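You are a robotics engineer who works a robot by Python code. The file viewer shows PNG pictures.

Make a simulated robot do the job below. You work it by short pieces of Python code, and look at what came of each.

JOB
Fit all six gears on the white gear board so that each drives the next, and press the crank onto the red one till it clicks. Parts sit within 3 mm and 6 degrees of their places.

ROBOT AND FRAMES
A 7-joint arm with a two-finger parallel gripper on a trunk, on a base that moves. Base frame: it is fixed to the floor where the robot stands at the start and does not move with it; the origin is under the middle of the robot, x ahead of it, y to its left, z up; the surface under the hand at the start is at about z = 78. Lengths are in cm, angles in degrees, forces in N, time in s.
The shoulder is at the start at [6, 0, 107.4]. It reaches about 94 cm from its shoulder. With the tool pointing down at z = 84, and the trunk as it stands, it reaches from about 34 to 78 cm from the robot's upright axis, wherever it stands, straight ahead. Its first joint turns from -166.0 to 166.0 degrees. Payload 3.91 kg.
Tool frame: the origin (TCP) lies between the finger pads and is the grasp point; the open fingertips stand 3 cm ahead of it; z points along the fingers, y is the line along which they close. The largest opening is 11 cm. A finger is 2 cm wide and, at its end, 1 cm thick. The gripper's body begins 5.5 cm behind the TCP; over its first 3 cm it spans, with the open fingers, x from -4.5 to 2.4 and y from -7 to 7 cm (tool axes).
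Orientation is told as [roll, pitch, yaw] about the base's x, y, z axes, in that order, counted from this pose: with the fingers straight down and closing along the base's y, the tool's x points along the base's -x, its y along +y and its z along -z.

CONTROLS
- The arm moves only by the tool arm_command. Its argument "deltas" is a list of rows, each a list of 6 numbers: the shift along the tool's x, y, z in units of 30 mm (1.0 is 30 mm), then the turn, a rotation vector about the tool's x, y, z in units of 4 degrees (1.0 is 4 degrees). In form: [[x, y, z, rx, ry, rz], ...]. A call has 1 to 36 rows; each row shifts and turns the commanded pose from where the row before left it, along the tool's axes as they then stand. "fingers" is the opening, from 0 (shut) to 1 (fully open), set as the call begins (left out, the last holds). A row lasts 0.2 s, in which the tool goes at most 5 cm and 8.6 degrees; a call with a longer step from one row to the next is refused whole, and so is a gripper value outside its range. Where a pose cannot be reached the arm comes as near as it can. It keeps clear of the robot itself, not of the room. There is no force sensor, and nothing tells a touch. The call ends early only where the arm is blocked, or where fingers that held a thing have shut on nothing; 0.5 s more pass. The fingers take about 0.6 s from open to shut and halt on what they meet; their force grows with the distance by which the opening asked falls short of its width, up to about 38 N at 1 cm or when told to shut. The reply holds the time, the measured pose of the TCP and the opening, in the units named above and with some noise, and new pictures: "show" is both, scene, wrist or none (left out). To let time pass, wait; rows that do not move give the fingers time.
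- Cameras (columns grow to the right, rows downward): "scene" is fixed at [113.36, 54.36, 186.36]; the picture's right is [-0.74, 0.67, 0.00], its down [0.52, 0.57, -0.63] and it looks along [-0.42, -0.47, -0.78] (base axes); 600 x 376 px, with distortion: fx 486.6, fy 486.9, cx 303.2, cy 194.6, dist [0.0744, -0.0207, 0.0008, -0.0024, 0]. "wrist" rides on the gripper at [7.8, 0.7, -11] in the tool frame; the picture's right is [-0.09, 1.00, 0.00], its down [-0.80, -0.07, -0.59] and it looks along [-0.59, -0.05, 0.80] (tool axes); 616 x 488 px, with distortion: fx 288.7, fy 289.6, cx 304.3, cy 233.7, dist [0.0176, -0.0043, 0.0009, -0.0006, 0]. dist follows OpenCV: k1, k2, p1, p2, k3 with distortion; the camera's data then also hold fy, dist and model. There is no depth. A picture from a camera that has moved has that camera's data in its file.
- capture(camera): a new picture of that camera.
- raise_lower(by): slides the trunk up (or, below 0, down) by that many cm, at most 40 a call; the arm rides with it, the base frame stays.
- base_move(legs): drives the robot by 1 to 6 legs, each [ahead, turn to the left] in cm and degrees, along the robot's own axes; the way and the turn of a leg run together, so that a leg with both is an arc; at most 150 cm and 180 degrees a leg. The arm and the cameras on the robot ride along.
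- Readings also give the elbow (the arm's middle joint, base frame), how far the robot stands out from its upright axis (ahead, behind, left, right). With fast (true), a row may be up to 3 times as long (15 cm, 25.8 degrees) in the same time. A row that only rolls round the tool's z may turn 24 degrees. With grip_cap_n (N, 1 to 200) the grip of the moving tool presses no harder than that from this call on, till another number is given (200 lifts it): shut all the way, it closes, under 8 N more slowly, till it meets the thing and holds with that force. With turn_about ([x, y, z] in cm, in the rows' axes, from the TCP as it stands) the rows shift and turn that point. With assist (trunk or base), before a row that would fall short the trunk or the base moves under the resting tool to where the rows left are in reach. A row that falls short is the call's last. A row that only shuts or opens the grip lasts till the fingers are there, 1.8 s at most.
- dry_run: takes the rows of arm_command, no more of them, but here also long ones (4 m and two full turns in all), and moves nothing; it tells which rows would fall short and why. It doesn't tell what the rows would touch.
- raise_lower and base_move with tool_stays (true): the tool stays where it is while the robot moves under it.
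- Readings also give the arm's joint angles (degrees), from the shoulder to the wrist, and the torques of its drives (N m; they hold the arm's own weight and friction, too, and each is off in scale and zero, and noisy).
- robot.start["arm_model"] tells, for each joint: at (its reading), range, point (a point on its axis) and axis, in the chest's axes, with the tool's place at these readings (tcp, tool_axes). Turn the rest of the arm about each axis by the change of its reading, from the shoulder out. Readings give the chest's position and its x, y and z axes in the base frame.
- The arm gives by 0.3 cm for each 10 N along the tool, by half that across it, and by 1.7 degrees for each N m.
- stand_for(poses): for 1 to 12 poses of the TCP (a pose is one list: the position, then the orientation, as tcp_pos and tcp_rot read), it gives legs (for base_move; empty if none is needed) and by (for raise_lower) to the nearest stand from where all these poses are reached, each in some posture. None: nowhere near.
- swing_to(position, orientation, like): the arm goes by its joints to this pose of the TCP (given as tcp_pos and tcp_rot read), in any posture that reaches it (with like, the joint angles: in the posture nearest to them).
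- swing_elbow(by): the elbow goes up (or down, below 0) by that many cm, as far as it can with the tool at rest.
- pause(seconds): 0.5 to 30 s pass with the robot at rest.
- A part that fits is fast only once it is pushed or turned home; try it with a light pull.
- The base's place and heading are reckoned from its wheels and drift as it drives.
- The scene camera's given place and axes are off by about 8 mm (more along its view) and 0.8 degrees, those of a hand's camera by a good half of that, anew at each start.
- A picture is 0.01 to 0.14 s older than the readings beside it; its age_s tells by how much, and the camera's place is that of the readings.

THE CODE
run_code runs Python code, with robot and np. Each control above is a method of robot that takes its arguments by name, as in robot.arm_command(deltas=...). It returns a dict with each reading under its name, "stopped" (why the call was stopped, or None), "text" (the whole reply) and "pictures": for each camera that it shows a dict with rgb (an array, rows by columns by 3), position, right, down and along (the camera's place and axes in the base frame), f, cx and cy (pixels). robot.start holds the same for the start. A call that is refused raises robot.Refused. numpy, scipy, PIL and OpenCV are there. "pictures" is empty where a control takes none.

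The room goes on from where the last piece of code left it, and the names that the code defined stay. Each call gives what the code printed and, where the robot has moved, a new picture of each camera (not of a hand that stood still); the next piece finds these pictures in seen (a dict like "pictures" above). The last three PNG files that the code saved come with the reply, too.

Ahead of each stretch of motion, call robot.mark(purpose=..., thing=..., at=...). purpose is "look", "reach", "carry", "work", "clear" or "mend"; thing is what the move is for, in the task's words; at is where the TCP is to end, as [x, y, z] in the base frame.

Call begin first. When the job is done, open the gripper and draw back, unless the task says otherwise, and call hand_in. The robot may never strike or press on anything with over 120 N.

Request:
begin()

```text
The code runs in /workdir/runs/start0.
time: 0.0
tcp_pos: [27.72, -21.85, 109.83]
tcp_rot: [0.0, 0.0, 0.0]
grip_width: 11.02
joint angles: [1.2, -9.3, -39.9, 128.8, -7.0, 58.6, -37.1]
joint torques: [-0.34, -4.8, 1.19, -7.52, 0.0, 0.0, 0.08]
elbow: [2.61, -2.09, 145.46]
trunk travel left (down, up): [-51.9, 9.1]
robot x, y, heading: [0.18, 0.12, 0.1]
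stands out: [33.5, 25.0, 25.8, 28.9]
chest position: [0.02, -0.13, 107.26]
chest axes: [[1.0, 0.0, 0.0], [0.0, 1.0, 0.0], [0.0, 0.0, 1.0]]
at 0 s; pictures: scene, wrist
```

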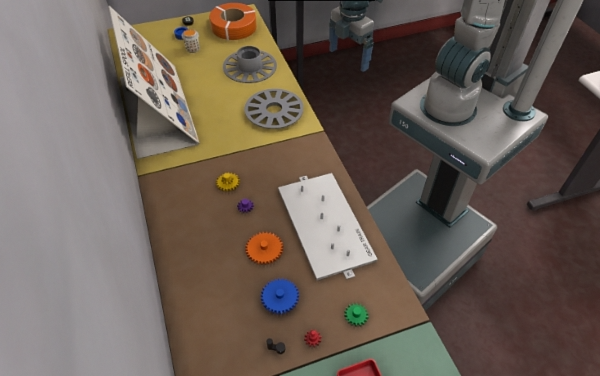

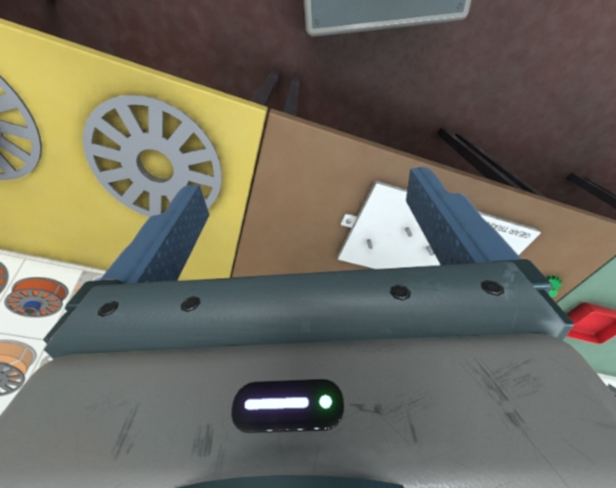

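```python
import cv2, json
from PIL import Image
print(robot.start.keys())
for k,v in robot.start.items():
    if k not in('pictures','text'): print(k,v)
P=robot.start['pictures']
for c in P:
    print(c,{k:v for k,v in P[c].items() if k!='rgb'})
def crop(img,box,s,name):
    x0,y0,x1,y1=box
    im=cv2.resize(img[y0:y1,x0:x1],None,fx=s,fy=s,interpolation=cv2.INTER_CUBIC)
    Image.fromarray(im).save(name)
sc=P['scene']['rgb']
crop(sc,(190,150,410,376),5,'a.png')
crop(P['wrist']['rgb'],(310,150,616,340),4,'b.png')
```

```text
dict_keys(['stopped', 'text', 'time', 'tcp_pos', 'tcp_rot', 'grip_width', 'joint angles', 'joint torques', 'elbow', 'trunk travel left (down, up)', 'robot x, y, heading', 'stands out', 'chest position', 'chest axes', 'pictures', 'arm_model'])
stopped None
time 0.0
tcp_pos [27.72, -21.85, 109.83]
tcp_rot [0.0, 0.0, 0.0]
grip_width 11.02
joint angles [1.2, -9.3, -39.9, 128.8, -7.0, 58.6, -37.1]
joint torques [-0.34, -4.8, 1.19, -7.52, 0.0, 0.0, 0.08]
elbow [2.61, -2.09, 145.46]
trunk travel left (down, up) [-51.9, 9.1]
robot x, y, heading [0.18, 0.12, 0.1]
stands out [33.5, 25.0, 25.8, 28.9]
chest position [0.02, -0.13, 107.26]
chest axes [[1.0, 0.0, 0.0], [0.0, 1.0, 0.0], [0.0, 0.0, 1.0]]
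arm_model {'at': [1.22, -9.33, -39.9, 128.78, -7.0, 58.59, -37.08], 'range': [[-164.0, 164.0], [-84.0, 118.0], [-147.0, 147.0], [2.0, 147.0], [-164.0, 164.0], [-115.0, 115.0], [-172.0, 172.0]], 'point': [[6.0, 0.0, -15.99], [6.0, 0.0, 0.01], [4.15, 0.04, 11.26], [2.65, -2.36, 37.97], [11.56, -9.67, 35.34], [27.76, -21.91, 22.93], [27.76, -21.91, 15.93]], 'axis': [[0.0, 0.0, -1.0], [0.0213, 0.9998, 0.0], [-0.162, 0.0034, 0.9868], [0.6492, 0.7535, 0.104], [0.6808, -0.5146, -0.5212], [0.603, 0.7978, -0.0001], [-0.0001, 0.0, -1.0]], 'slides': [False, False, False, False, False, False, False], 'tcp': [27.76, -21.91, 2.43], 'tool_axes': [[-1.0, 0.0, 0.0001], [0.0, 1.0, 0.0], [-0.0001, 0.0, -1.0]]}
scene {'position': array([113.36,  54.36, 186.36]), 'right': array([-0.7401,  0.6725,  0.    ]), 'down': array([ 0.522 ,  0.5745, -0.6305]), 'along': array([-0.424 , -0.4666, -0.7762]), 'f': 486.6, 'cx': 303.2, 'cy': 194.6, 'fy': 486.9, 'dist': array([ 0.0744, -0.0207,  0.0008, -0.0024,  0.    ]), 'model': 'radial', 'age_s': 0.101}
wrist {'position': array([ 20.07, -21.16, 120.7 ]), 'right': array([ 8.86e-02,  9.96e-01, -8.00e-04]), 'down': array([ 0.8005, -0.0708,  0.5952]), 'along': array([ 0.5928, -0.0533, -0.8036]), 'f': 288.7, 'cx': 304.3, 'cy': 233.7, 'fy': 289.6, 'dist': array([ 0.0176, -0.0043,  0.0009, -0.0006,  0.    ]), 'model': 'radial', 'age_s': 0.114}
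at 0 s; pictures: a.png, b.png
```

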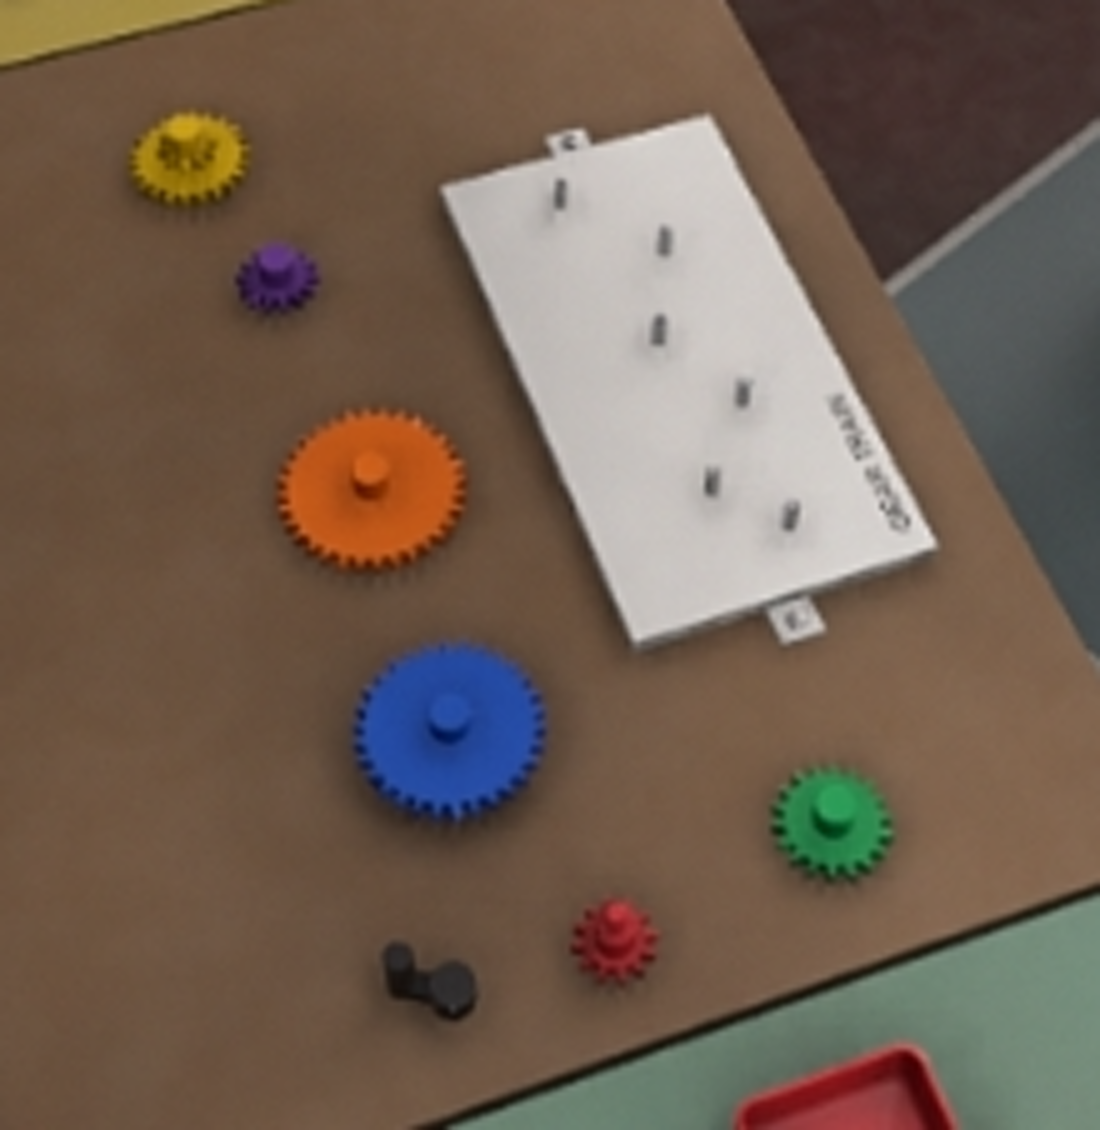

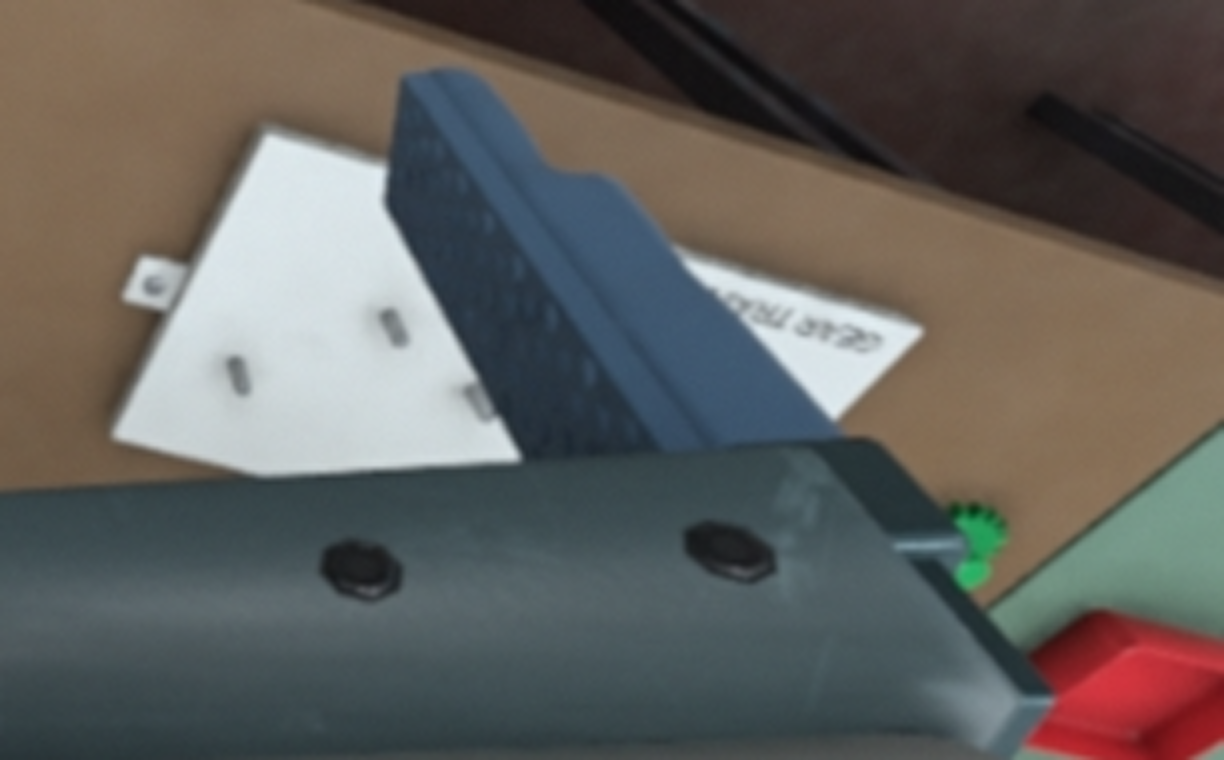

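```python
def cap(cam,n=1):
    ims=[];
    for i in range(n):
        r=robot.capture(camera=cam)
        p=r['pictures'][cam]; ims.append(p['rgb'].astype(np.float32))
    p=dict(p); p['rgb']=np.clip(np.mean(ims,0)+0.5,0,255).astype(np.uint8); p['f32']=np.mean(ims,0)
    p['tcp']=r.get('tcp_pos'); p['rot']=r.get('tcp_rot')
    return p,r
def K(p): return np.array([[p['f'],0,p['cx']],[0,p['fy'],p['cy']],[0,0,1]])
def Rc(p): return np.array([p['right'],p['down'],p['along']],float)
def ray(p,uv):
    uv=np.array(uv,float).reshape(-1,1,2)
    n=cv2.undistortPoints(uv,K(p),np.array(p['dist'])).reshape(-1,2)
    return np.c_[n,np.ones(len(n))]@Rc(p)
def onz(p,uv,z):
    d=ray(p,uv); o=np.array(p['position'])
    return o+d*((z-o[2])/d[:,2])[:,None]
def proj(p,X):
    X=np.array(X,float).reshape(-1,3)
    c=(X-np.array(p['position']))@Rc(p).T
    return cv2.projectPoints(c,np.zeros(3),np.zeros(3),K(p),np.array(p['dist']))[0].reshape(-1,2)
S0,r=cap('scene',12)
print(r['text'])
W0,r=cap('wrist',6)
crop(S0['rgb'],(205,160,305,280),10,'a.png')
crop(S0['rgb'],(250,270,380,365),9,'b.png')
crop(S0['rgb'],(270,165,385,290),9,'c.png')
f=lambda x,y:((x+.5)/5-.5+190,(y+.5)/5-.5+150)
pts=dict(yellow=(190,158),purple=(277,278),orange=(372,488),blue=(450,728),green=(832,820),red=(614,940),crank=(452,988),handle=(398,958),c1=(442,188),c2=(710,115),c3=(937,543),c4=(636,642),p1=(559,207),p2=(663,253),p3=(658,343),p4=(741,405),p5=(711,494),p6=(789,528))
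for k,v in pts.items(): print(k,onz(S0,f(*v),79).round(2))
```

```text
taken
yellow [[ 67.57 -28.62  79.  ]]
purple [[ 69.28 -18.27  79.  ]]
orange [[74.16 -3.98 79.  ]]
blue [[80.07  9.23 79.  ]]
green [[69.8 25.  79. ]]
red [[81.4  22.35 79.  ]]
crank [[88.31 19.06 79.  ]]
handle [[89.22 16.35 79.  ]]
c1 [[ 58.24 -17.08  79.  ]]
c2 [[ 42.89 -10.73  79.  ]]
c3 [[54.82 18.09 79.  ]]
c4 [[70.18 11.89 79.  ]]
p1 [[ 54.2 -11.5  79. ]]
p2 [[52.12 -5.08 79.  ]]
p3 [[56.66 -0.72 79.  ]]
p4 [[56.2   5.25 79.  ]]
p5 [[61.33  8.2  79.  ]]
p6 [[59.8  12.37 79.  ]]
at 0 s; pictures: a.png, b.png, c.png
```

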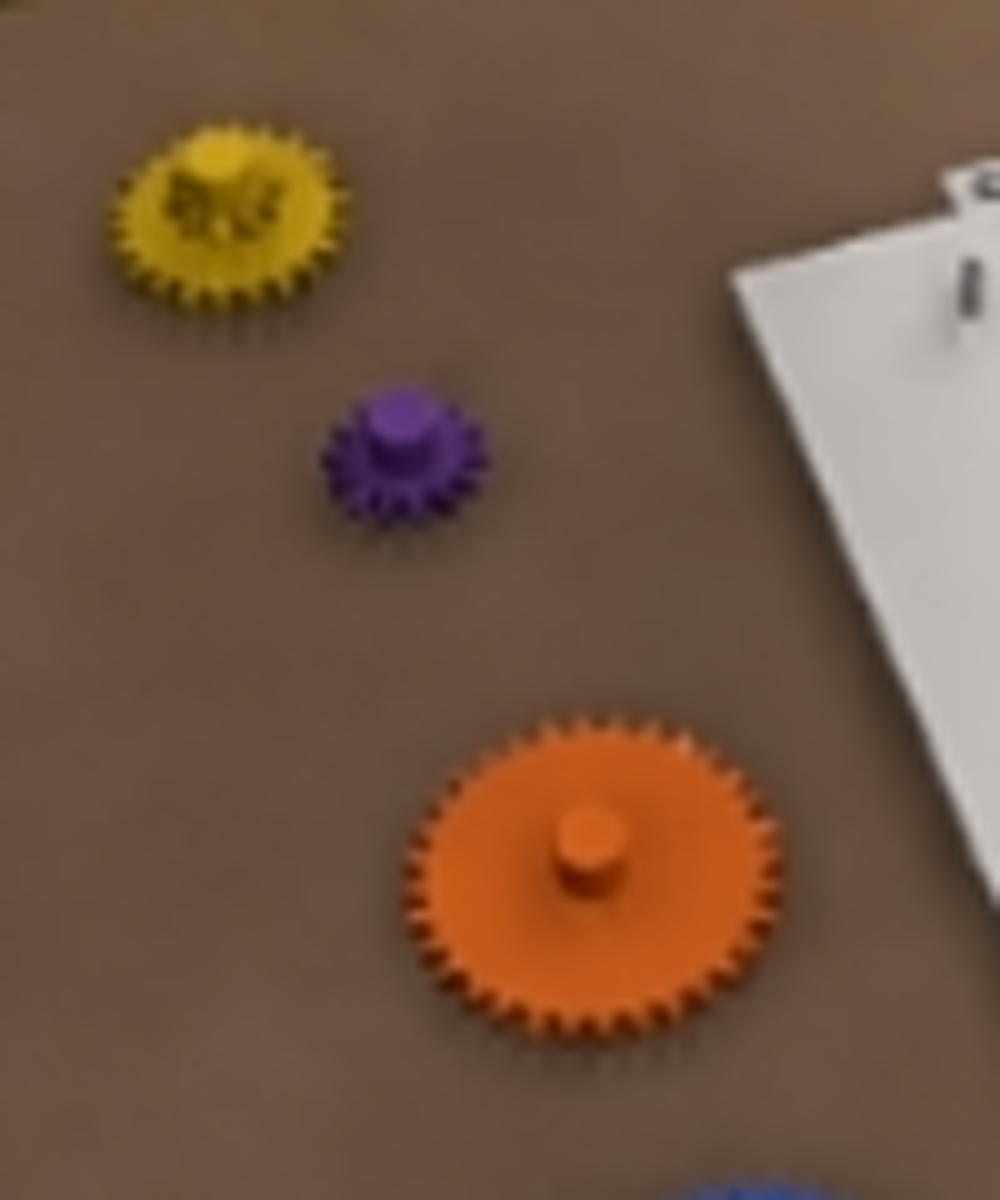

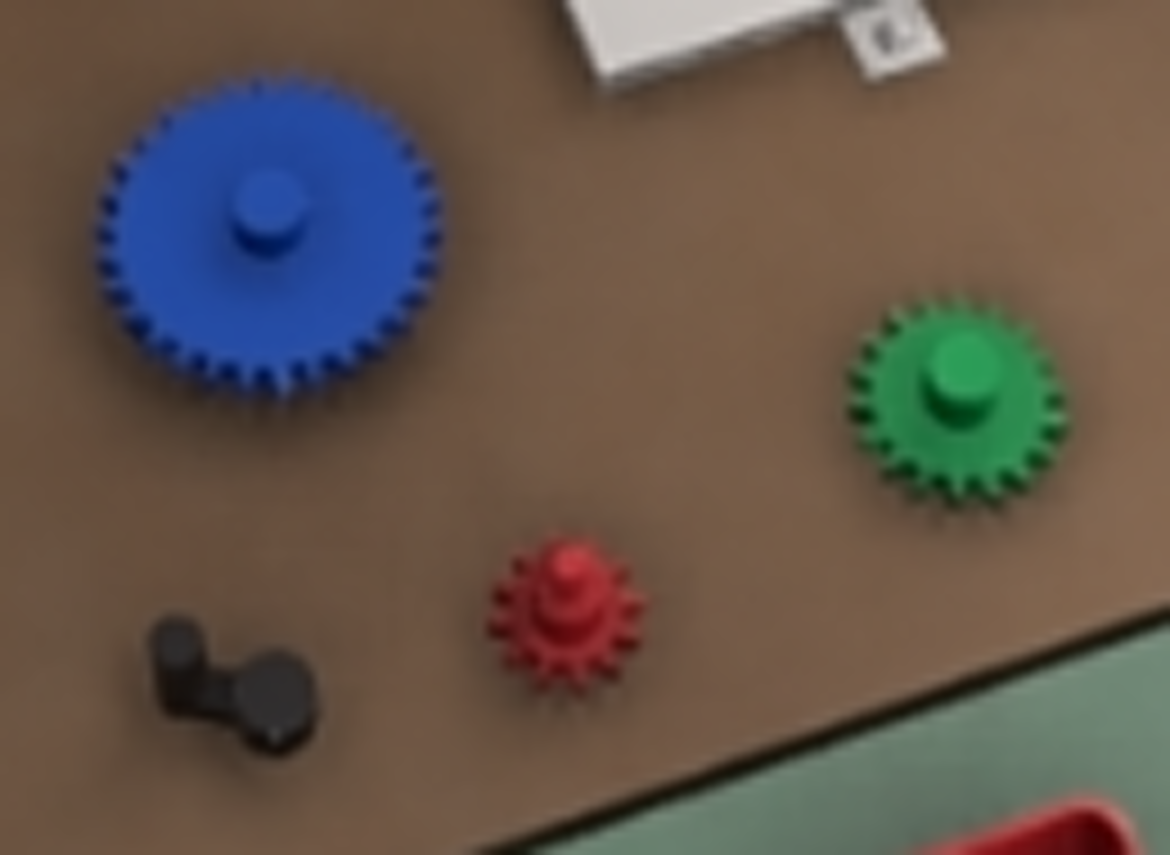

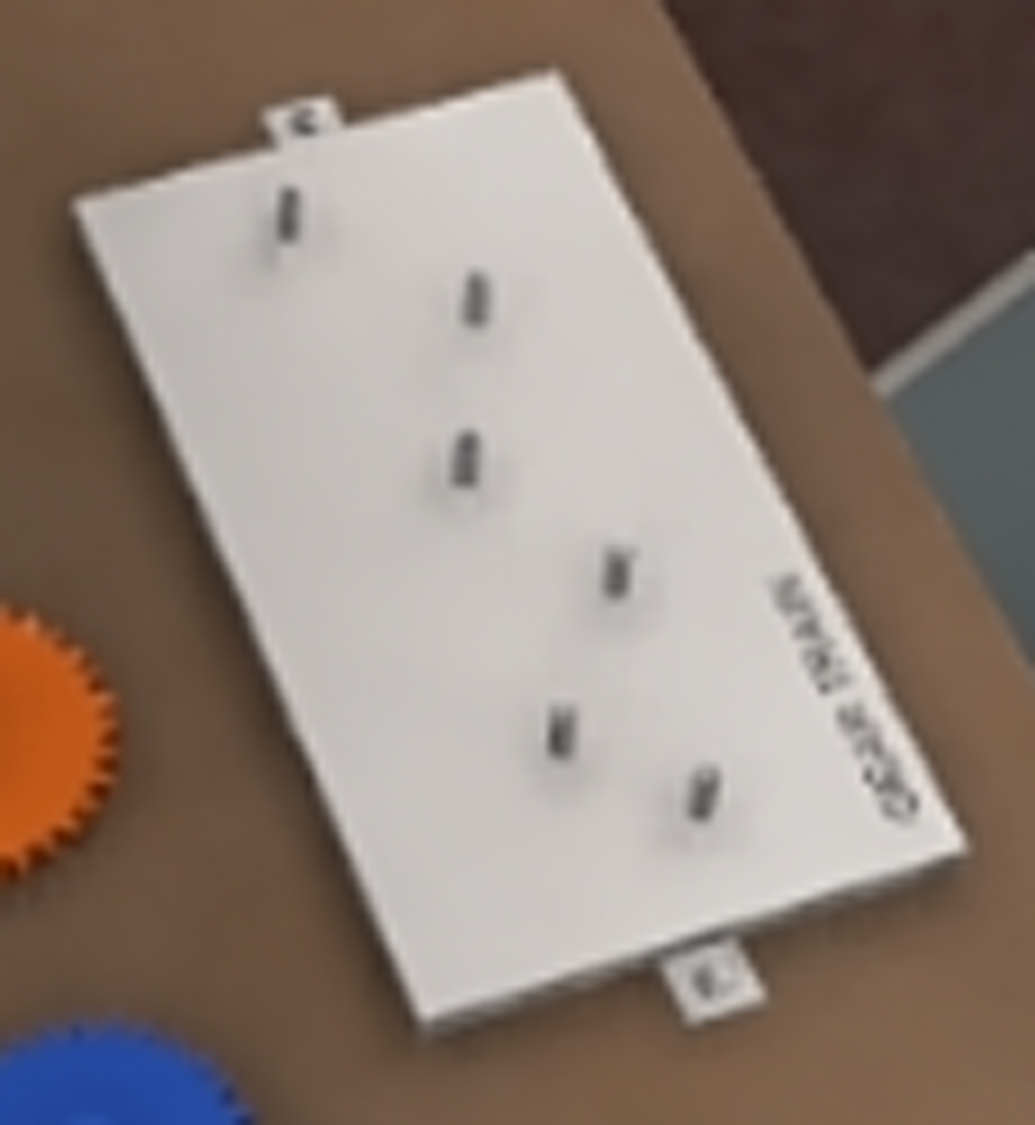

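```python
def ortho(p,c,half,z,ppc=40,grid=True,img=None):
    # x up, y left
    hx,hy=(half,half) if np.isscalar(half) else half
    nx,ny=int(2*hx*ppc),int(2*hy*ppc)
    xs=c[0]+hx-(np.arange(nx)+.5)/ppc; ys=c[1]+hy-(np.arange(ny)+.5)/ppc
    X,Y=np.meshgrid(xs,ys,indexing='ij')
    uv=proj(p,np.c_[X.ravel(),Y.ravel(),np.full(X.size,z)]).reshape(nx,ny,2).astype(np.float32)
    im=cv2.remap(p['rgb'] if img is None else img,uv[...,0],uv[...,1],cv2.INTER_CUBIC)
    return im
ims=[]
G0={k:onz(S0,f(*pts[k]),79)[0] for k in pts}
for k in ['yellow','purple','orange','blue','green','red']:
    im=ortho(S0,G0[k],5.5,79,40).copy()
    for r_ in range(1,6): cv2.circle(im,(220,220),r_*40,(255,255,255),1) if False else None
    for i in range(-5,6): cv2.line(im,(220+40*i,215),(220+40*i,225),(255,255,255),1)
    ims.append(im)
Image.fromarray(np.vstack([np.hstack(ims[:3]),np.hstack(ims[3:])])).save('a.png')
poses=[[*G0[k][:2],83,0,0,0] for k in ['yellow','purple','orange','blue','green','red','crank','p1','p6']]
print(robot.stand_for(poses=poses)['text'])
crop(S0['rgb'],(300,0,600,376),3,'b.png')
for uv in [(325,132),(430,320),(460,376),(140,176),(175,376)]: print(onz(S0,uv,78).round(1))
```

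```text
legs: [[0.0, 18.4], [23.72, 0.0], [0.0, -18.4]]
by: 0.0
[[ 31.7 -25.2  78. ]]
[[57.6 37.5 78. ]]
[[63.  49.8 78. ]]
[[ 84.8 -48.1  78. ]]
[[108.9   8.1  78. ]]
at 0 s; pictures: scene, wrist, a.png, b.png
```

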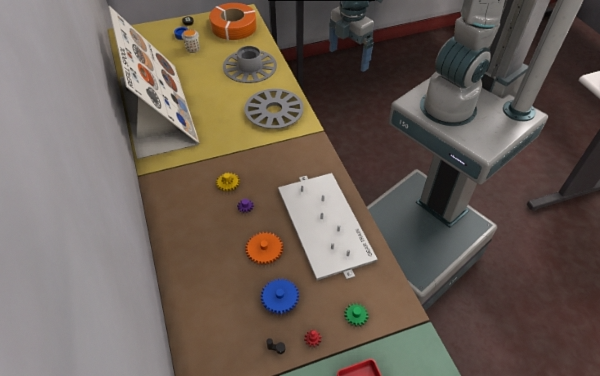

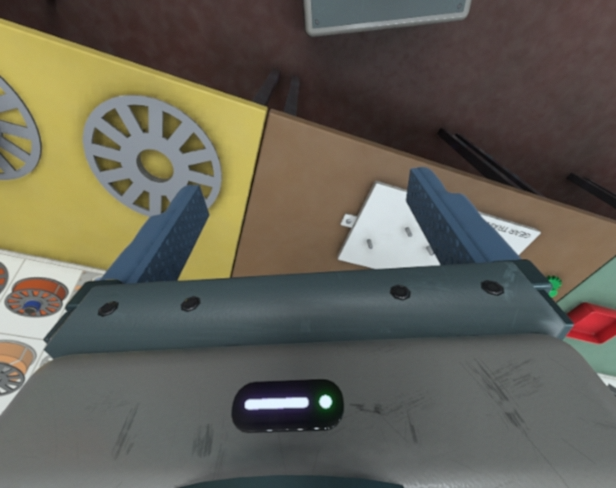

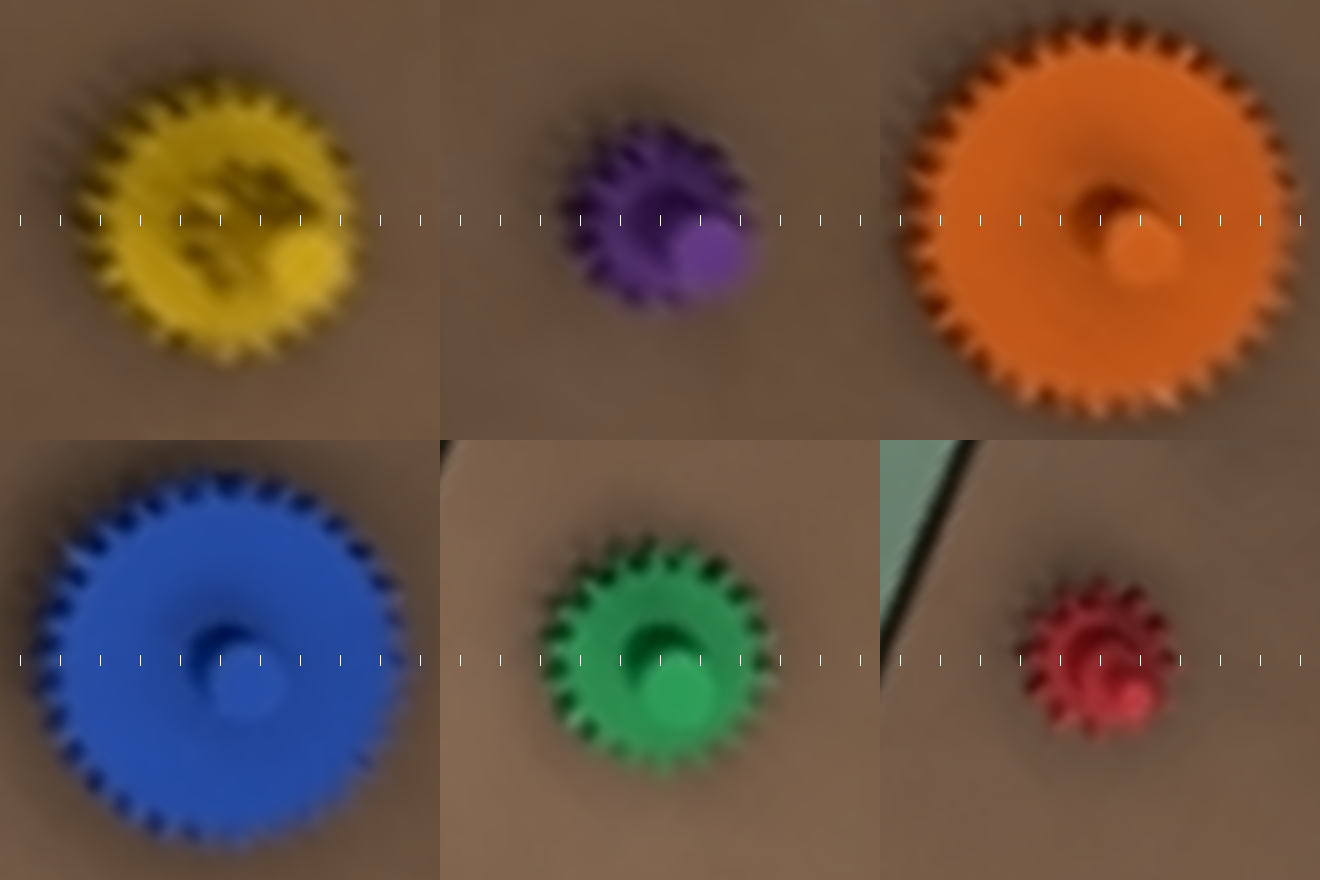

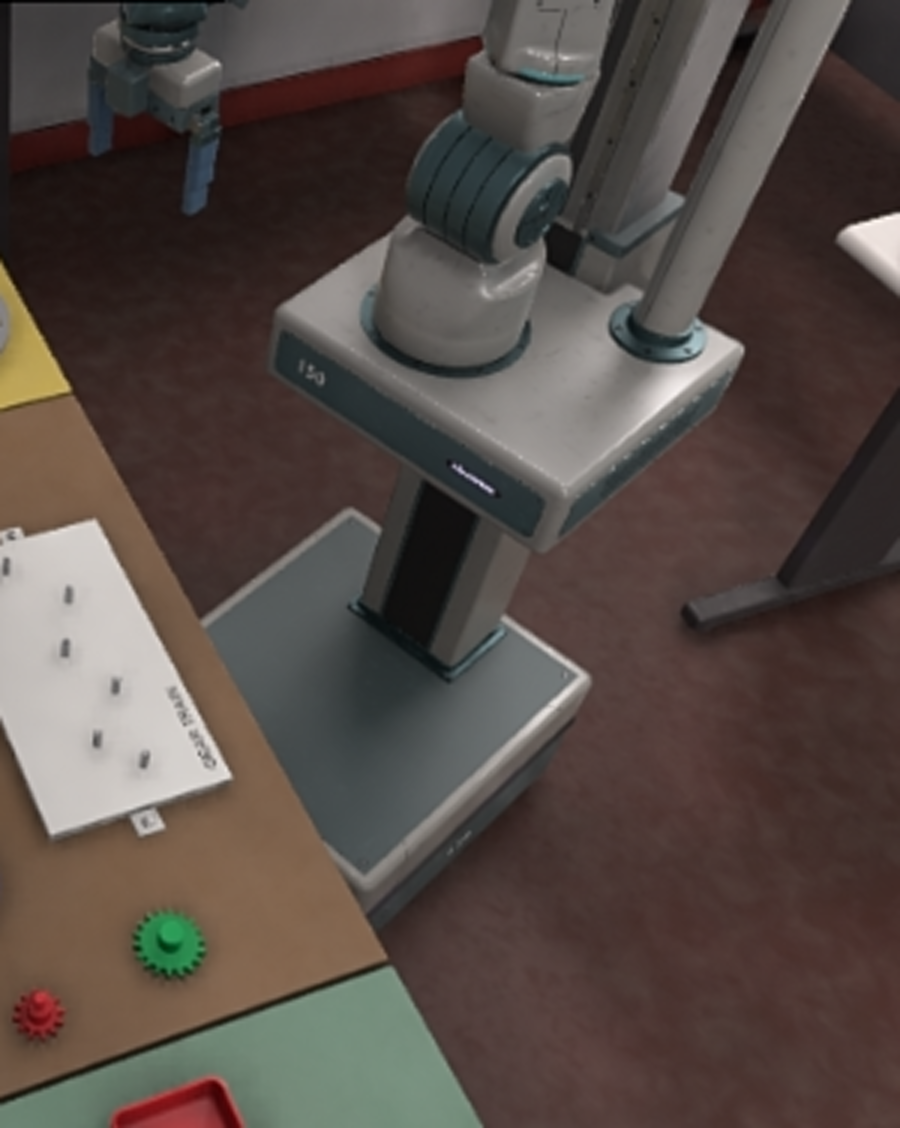

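```python
crop(W0['rgb'],(230,0,616,240),3,'a.png')
print('feet',onz(W0,[(273,73),(295,80),(255,100),(290,110),(441,130),(455,135),(510,180),(570,175),(615,198)],3).round(1))
print('other table foot',onz(S0,[(530,203),(598,188)],3).round(1))
g=lambda x,y:((x+.5)/3-.5+300,(y+.5)/3-.5)
def tri(ps,uvs):
    A=np.zeros((3,3));b=np.zeros(3)
    for p,uv in zip(ps,uvs):
        d=ray(p,uv)[0]; d/=np.linalg.norm(d); M=np.eye(3)-np.outer(d,d); A+=M; b+=M@np.array(p['position'])
    return np.linalg.solve(A,b)
print(tri([S0,W0],[g(365,885),(468,17)]))
for z in (25,30,35):
    print(z,onz(S0,[g(365,885),g(588,680),g(352,510)],z).round(1),onz(W0,[(308,35),(468,17)],z).round(1))
print('chest',onz(S0,[g(278,312),g(555,495),g(742,345)],91).round(1))
h=lambda x,y:((x+.5)/4-.5+310,(y+.5)/4-.5+150)
print('board',tri([S0,W0],[f(442,188),h(112,437)]),tri([S0,W0],[f(710,115),h(266,133)]),tri([S0,W0],[f(937,543),h(925,330)]))
```

```text
feet [[ 34.7 -33.8   3. ]
 [ 37.6 -26.2   3. ]
 [ 42.9 -41.9   3. ]
 [ 47.6 -29.2   3. ]
 [ 60.5  30.    3. ]
 [ 63.   36.    3. ]
 [ 85.4  64.4   3. ]
 [ 85.3  89.5   3. ]
 [ 99.  114.9   3. ]]
other table foot [[-62.9  20.1   3. ]
 [-94.7  36.5   3. ]]
[24.27610444 21.36720668 24.86746657]
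25 [[ 24.9  21.   25. ]
 [-21.1  21.6  25. ]
 [-21.8 -19.2  25. ]] [[ 23.8 -20.5  25. ]
 [ 23.8  21.8  25. ]]
30 [[ 27.6  22.1  30. ]
 [-16.9  22.6  30. ]
 [-17.6 -16.9  30. ]] [[ 23.6 -20.6  30. ]
 [ 23.6  19.5  30. ]]
35 [[ 30.4  23.1  35. ]
 [-12.8  23.6  35. ]
 [-13.5 -14.6  35. ]] [[ 23.4 -20.6  35. ]
 [ 23.4  17.3  35. ]]
chest [[ 18.4 -10.9  91. ]
 [ 19.   21.7  91. ]
 [-10.3  22.2  91. ]]
board [ 57.89637017 -17.8406427   78.2201948 ] [ 42.30107766 -11.38378397  78.03922559] [54.51262222 18.08561259 78.65618595]
at 0 s; pictures: a.png
```

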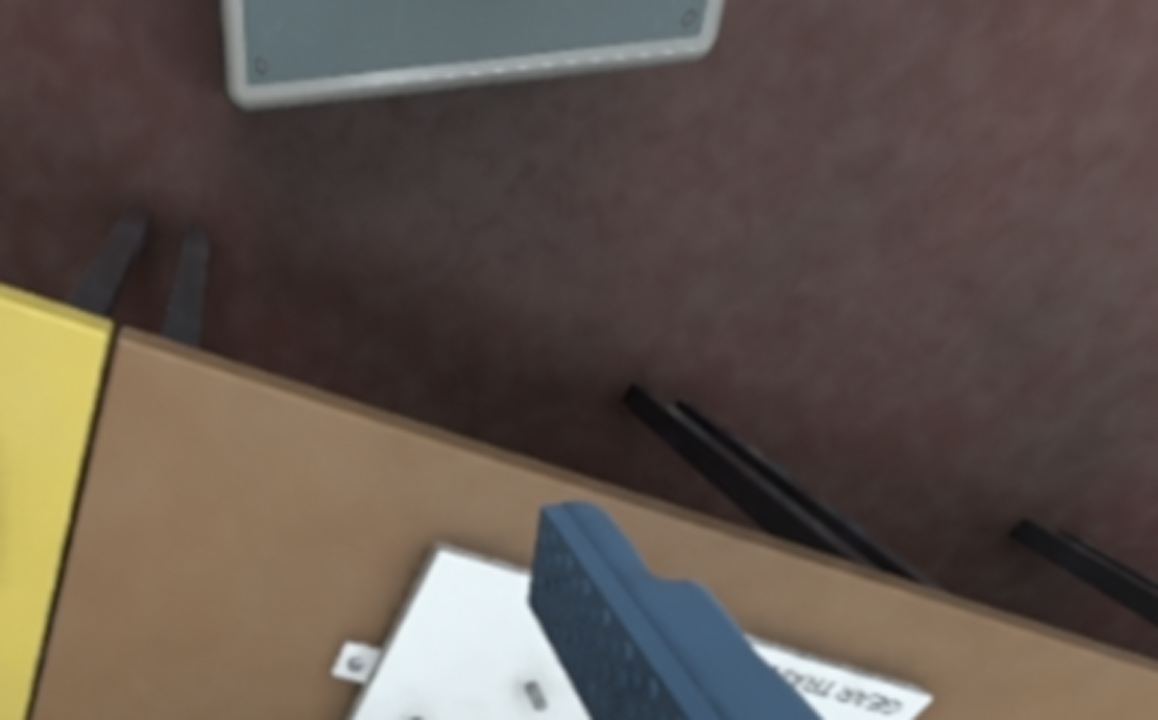

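```python
from scipy.spatial.transform import Rotation as Rot, Slerp
r=robot.capture(camera='wrist'); print({k:v for k,v in r.items() if k!='pictures'})
for i in range(5):
    p=robot.capture(camera='wrist')['pictures']['wrist']; print(p['position'],p['right'],p['along'],p['age_s'])
off=np.array([20,16])
for yaw in (0,-30,30):
    poses=[[*(G0[k][:2]-off),z,0,0,yaw] for k,z in [('yellow',83),('red',82),('crank',81.5),('crank',92),('p1',84),('p2',84),('p3',84),('p4',84),('p6',84),('p4',92),('p2',92)]]
    print(robot.stand_for(poses=poses)['text'])
```

```text
{'stopped': None, 'text': 'taken', 'taken': ''}
[ 20.07 -21.16 120.7 ] [ 8.86e-02  9.96e-01 -8.00e-04] [ 0.5928 -0.0533 -0.8036] 0.114
[ 20.07 -21.16 120.7 ] [ 8.86e-02  9.96e-01 -8.00e-04] [ 0.5928 -0.0533 -0.8036] 0.114
[ 20.07 -21.16 120.7 ] [ 8.86e-02  9.96e-01 -8.00e-04] [ 0.5928 -0.0533 -0.8036] 0.114
[ 20.07 -21.16 120.7 ] [ 8.86e-02  9.96e-01 -8.00e-04] [ 0.5928 -0.0533 -0.8036] 0.114
[ 20.07 -21.16 120.7 ] [ 8.86e-02  9.96e-01 -8.00e-04] [ 0.5928 -0.0533 -0.8036] 0.114
legs: [[0.0, 45.0], [10.61, 0.0], [0.0, -45.0]]
by: 0.0
legs: [[0.0, 45.0], [10.61, 0.0], [0.0, -45.0]]
by: 0.0
legs: [[0.0, 45.0], [10.61, 0.0], [0.0, -45.0]]
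by: 0.0
at 0 s; pictures: scene, wrist
```

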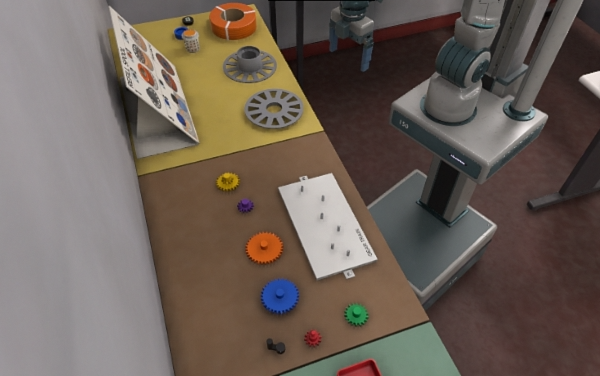

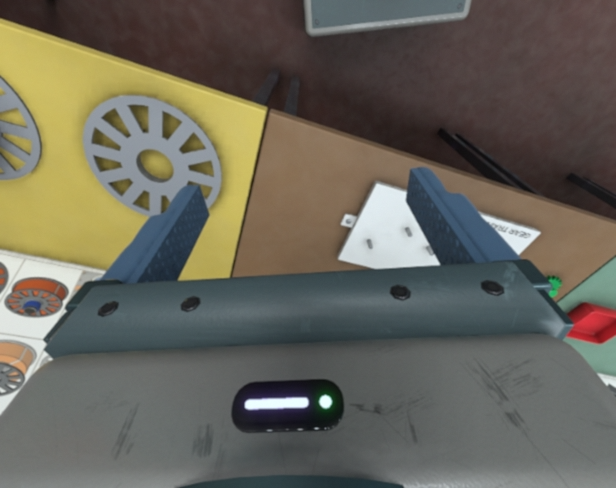

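```python
R0=np.diag([-1.,1,-1])
def Rtool(rpy): return Rot.from_euler('xyz',rpy,degrees=True).as_matrix()@R0
def rows_for(p0,Ra,poses):
    rows=[];p=np.array(p0,float);R=Ra
    for q,Rq in poses:
        q=np.array(q,float)
        rows.append([*(R.T@(q-p)/3.0),*(np.degrees(Rot.from_matrix(R.T@Rq).as_rotvec())/4.0)])
        p,R=q,Rq
    return [[float(x) for x in r] for r in rows]
st=robot.start
for k,z in [('yellow',83),('red',82),('crank',81.5),('crank',92),('p1',84),('p2',84),('p4',84),('p6',84),('p4',92)]:
    q=[*(G0[k][:2]-off),z]
    print(k,np.round(q,1),robot.stand_for(poses=[[*q,0,0,0]])['text'].replace('\n',' '),'|',robot.dry_run(deltas=rows_for(st['tcp_pos'],R0,[([45,-10,100],R0),(q,R0)]))['text'])
```

```text
yellow [ 47.6 -44.6  83. ] legs: [[0.0, -90.0], [7.5, 0.0], [0.0, 90.0]] by: 0.0 | every row is in reach
red [61.4  6.4 82. ] legs: [] by: 0.0 | every row is in reach
crank [68.3  3.1 81.5] legs: [[7.5, 0.0]] by: 0.0 | every row is in reach
crank [68.3  3.1 92. ] legs: [[7.5, 0.0]] by: 0.0 | every row is in reach
p1 [ 34.2 -27.5  84. ] legs: [] by: 0.0 | every row is in reach
p2 [ 32.1 -21.1  84. ] legs: [] by: 0.0 | every row is in reach
p4 [ 36.2 -10.7  84. ] legs: [] by: 0.0 | every row is in reach
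p6 [39.8 -3.6 84. ] legs: [] by: 0.0 | every row is in reach
p4 [ 36.2 -10.7  92. ] legs: [] by: 0.0 | every row is in reach
at 0 s; pictures: scene, wrist
```

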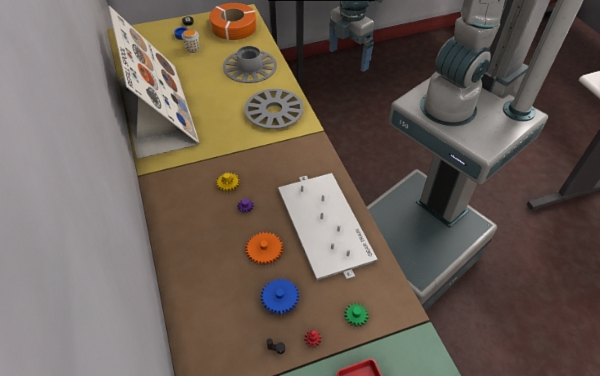

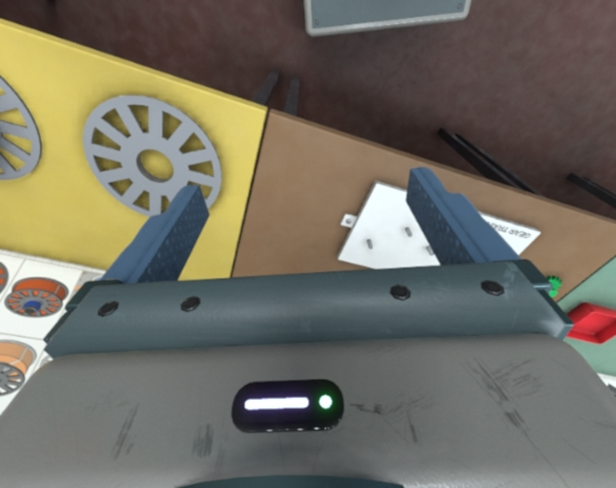

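```python
robot.mark(purpose='reach',thing='red gear',at=[47.7,-6.9,109.8])
r=robot.base_move(legs=[[0,37],[25,0],[0,-37]])
print(r['text'])
last=r
V={}
V['v0'],_=cap('wrist',8); V['v0']['tcp']=r['tcp_pos']; V['v0']['rot']=r['tcp_rot']
print(V['v0']['position'])
```

```text
time: 5.4
tcp_pos: [48.06, -7.16, 109.72]
tcp_rot: [0.0, -0.1, -0.4]
grip_width: 11.02
joint angles: [1.3, -9.2, -40.0, 128.7, -6.9, 58.5, -37.3]
joint torques: [-0.23, -4.31, 1.49, -7.4, -0.11, -0.04, 0.12]
elbow: [22.59, 12.43, 145.48]
trunk travel left (down, up): [-51.9, 9.1]
robot x, y, heading: [20.18, 14.8, -0.0]
stands out: [33.5, 25.0, 25.8, 29.0]
chest position: [20.22, 15.0, 107.41]
chest axes: [[1.0, -0.0049, 0.0], [0.0049, 1.0, -0.0001], [0.0, 0.0001, 1.0]]
[ 40.27  -6.42 120.78]
at 5 s; pictures: scene, wrist
```

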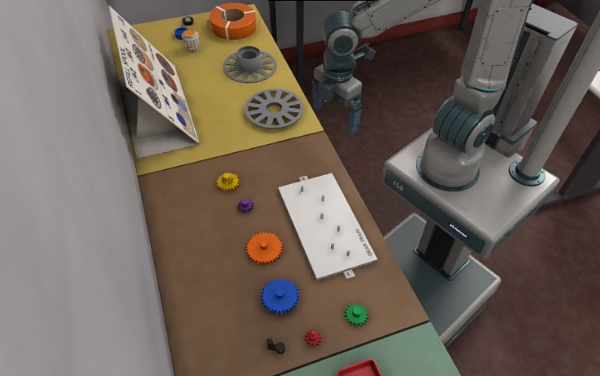

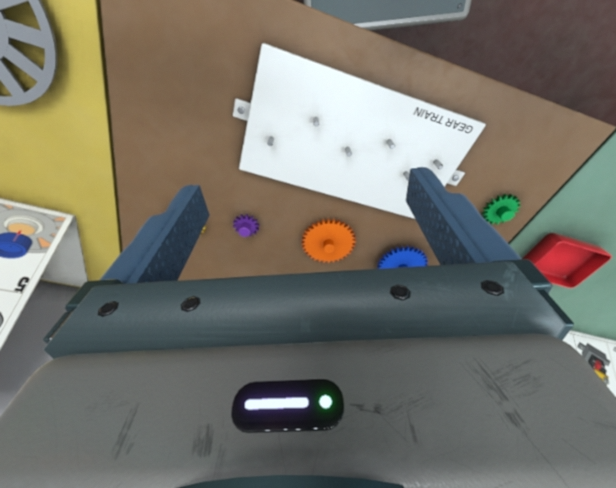

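```python
Rct=Rc(W0)@R0   # rows: camera axes in tool frame
u_,_,vt_=np.linalg.svd(Rct); Rct=u_@vt_
tct=np.array([7.8,0.7,-11.0])
def toolpose(p):
    u_,_,vt_=np.linalg.svd(Rc(p)); R=(u_@vt_).T@Rct
    return np.array(p['position'])-R@tct,R
def rpy(R): return Rot.from_matrix(R@R0).as_euler('xyz',degrees=True)
print(toolpose(W0)[0],toolpose(V['v0'])[0],rpy(toolpose(V['v0'])[1]))
cmd=dict(p=toolpose(V['v0'])[0],R=toolpose(V['v0'])[1])
from scipy.interpolate import PchipInterpolator
def plan(wps,v=3.5,w=7.0,nmin=2):
    # wps: list of (pos,rpy); smooth eased path from cmd
    Q=[np.r_[cmd['p'],rpy(cmd['R'])]]+[np.r_[np.array(a,float),np.array(b,float)] for a,b in wps]
    Q=np.array(Q)
    d=np.maximum(np.linalg.norm(np.diff(Q[:,:3],axis=0),axis=1)/v,np.linalg.norm(np.diff(Q[:,3:],axis=0),axis=1)/w)+1e-6
    s=np.r_[0,np.cumsum(d)]
    n=max(nmin,int(np.ceil(s[-1]*1.35)))
    t=np.arange(1,n+1)/n; e=0.3*t+0.7*(3*t**2-2*t**3)
    q=PchipInterpolator(s,Q)(e*s[-1])
    return [(a[:3],Rtool(a[3:])) for a in q]
LOG=[]
def run(poses,fingers=None,**kw):
    global last
    rows=rows_for(cmd['p'],cmd['R'],poses)
    if fingers is not None: kw['fingers']=fingers
    r=robot.arm_command(deltas=rows,show='wrist',**kw)
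    last=r
    cmd['p'],cmd['R']=np.array(poses[-1][0]),poses[-1][1]
    tp,tR=toolpose(r['pictures']['wrist'])
    LOG.append((cmd['p'].copy(),rpy(cmd['R']),tp,rpy(tR),r['tcp_pos'],r['tcp_rot'],r['joint angles'],r['joint torques']))
    print('t',r['time'],'stop',r['stopped'],'cmd',cmd['p'].round(2),rpy(cmd['R']).round(2),'cam',tp.round(2),rpy(tR).round(2),'read',r['tcp_pos'],r['tcp_rot'],'grip',r['grip_width'],'\n   q',r['joint angles'],'tau',r['joint torques'],'trunk',r['trunk travel left (down, up)'])
    if r['stopped']: print(r['text'])
    return r
def go(wps,fingers=None,v=3.5,w=7.0,nmin=2,**kw): return run(plan(wps,v,w,nmin),fingers,**kw)
def view(name,n=8):
    p,_=cap('wrist',n); p['tcp']=last['tcp_pos']; p['rot']=last['tcp_rot']; p['cmd']=(cmd['p'].copy(),cmd['R'].copy()); p['grip']=last['grip_width']; V[name]=p
    return p
robot.mark(purpose='reach',thing='red gear',at=[81.4,22.3,87])
go([([56,1,95],[0,0,-15])])
p=view('v1'); crop(p['rgb'],(60,0,560,290),3,'a.png')
```

```text
[ 27.87 -21.86 109.7 ] [ 48.04957923  -7.13905019 109.7667755 ] [ 0.03339323  0.09426833 -0.18749211]
t 7.4 stop None cmd [56.  1. 95.] [  0.   0. -15.] cam [55.87  0.98 94.92] [  0.23   0.1  -15.15] read [55.76, 0.94, 95.01] [0.0, 0.0, -15.2] grip 11.02 
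   q [-3.2, 13.9, -30.8, 137.3, 13.9, 31.5, -23.8] tau [-0.26, -10.66, -0.77, -5.4, 0.12, -0.05, 0.05] trunk [-51.9, 9.1]
at 7 s; pictures: scene, wrist, a.png
```

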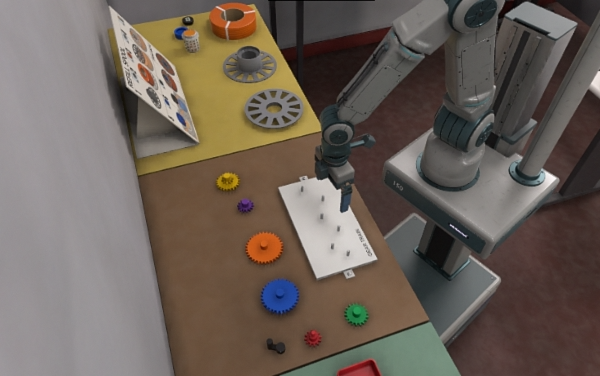

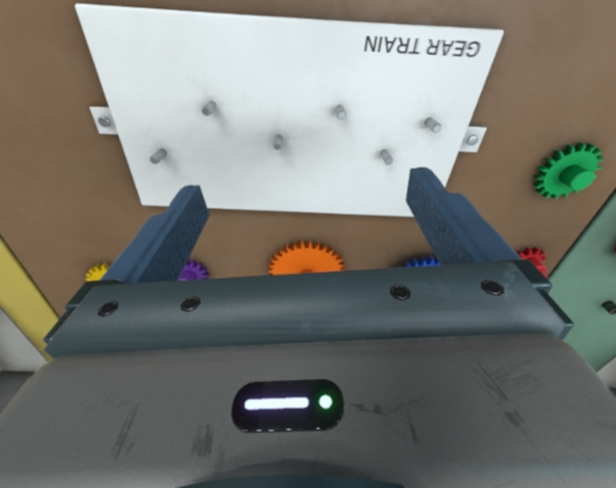

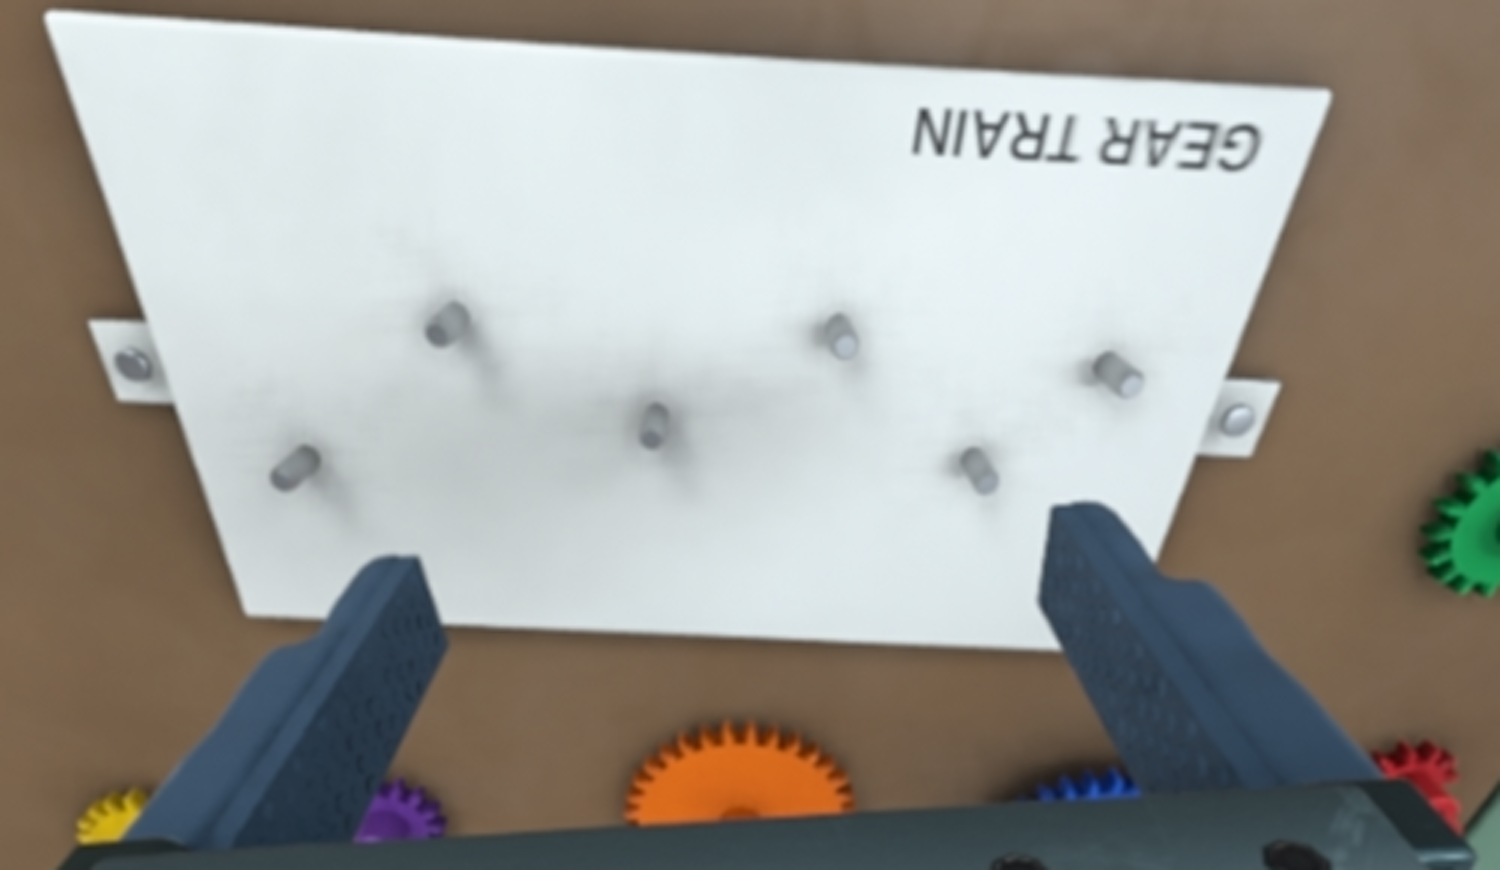

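```python
go([([62,7.5,90],[0,0,-10])])
p=view('v2'); crop(p['rgb'],(60,0,560,290),3,'a.png')
go([([79,21.5,88],[0,0,0])],fingers=0.45)
p=view('v3'); crop(p['rgb'],(60,0,460,290),4,'b.png')
```

```text
t 8.7 stop None cmd [62.   7.5 90. ] [  0.   0. -10.] cam [62.05  7.49 90.01] [  0.16  -0.03 -10.22] read [61.97, 7.41, 90.08] [0.1, 0.0, -10.2] grip 11.02 
   q [-7.6, 24.7, -21.8, 132.3, 20.9, 25.9, -21.4] tau [0.18, -15.23, -0.81, -4.46, 0.07, -0.12, 0.04] trunk [-51.9, 9.1]
t 11.0 stop None cmd [79.  21.5 88. ] [0. 0. 0.] cam [79.06 21.22 88.08] [ 0.14 -0.15 -0.37] read [79.04, 21.33, 88.2] [0.0, -0.2, -0.3] grip 4.95 
   q [-20.9, 42.9, -18.9, 99.4, 19.9, 40.8, -8.3] tau [0.1, -21.92, -1.66, -5.74, 0.09, -0.08, 0.04] trunk [-51.9, 9.1]
at 11 s; pictures: scene, wrist, a.png, b.png
```

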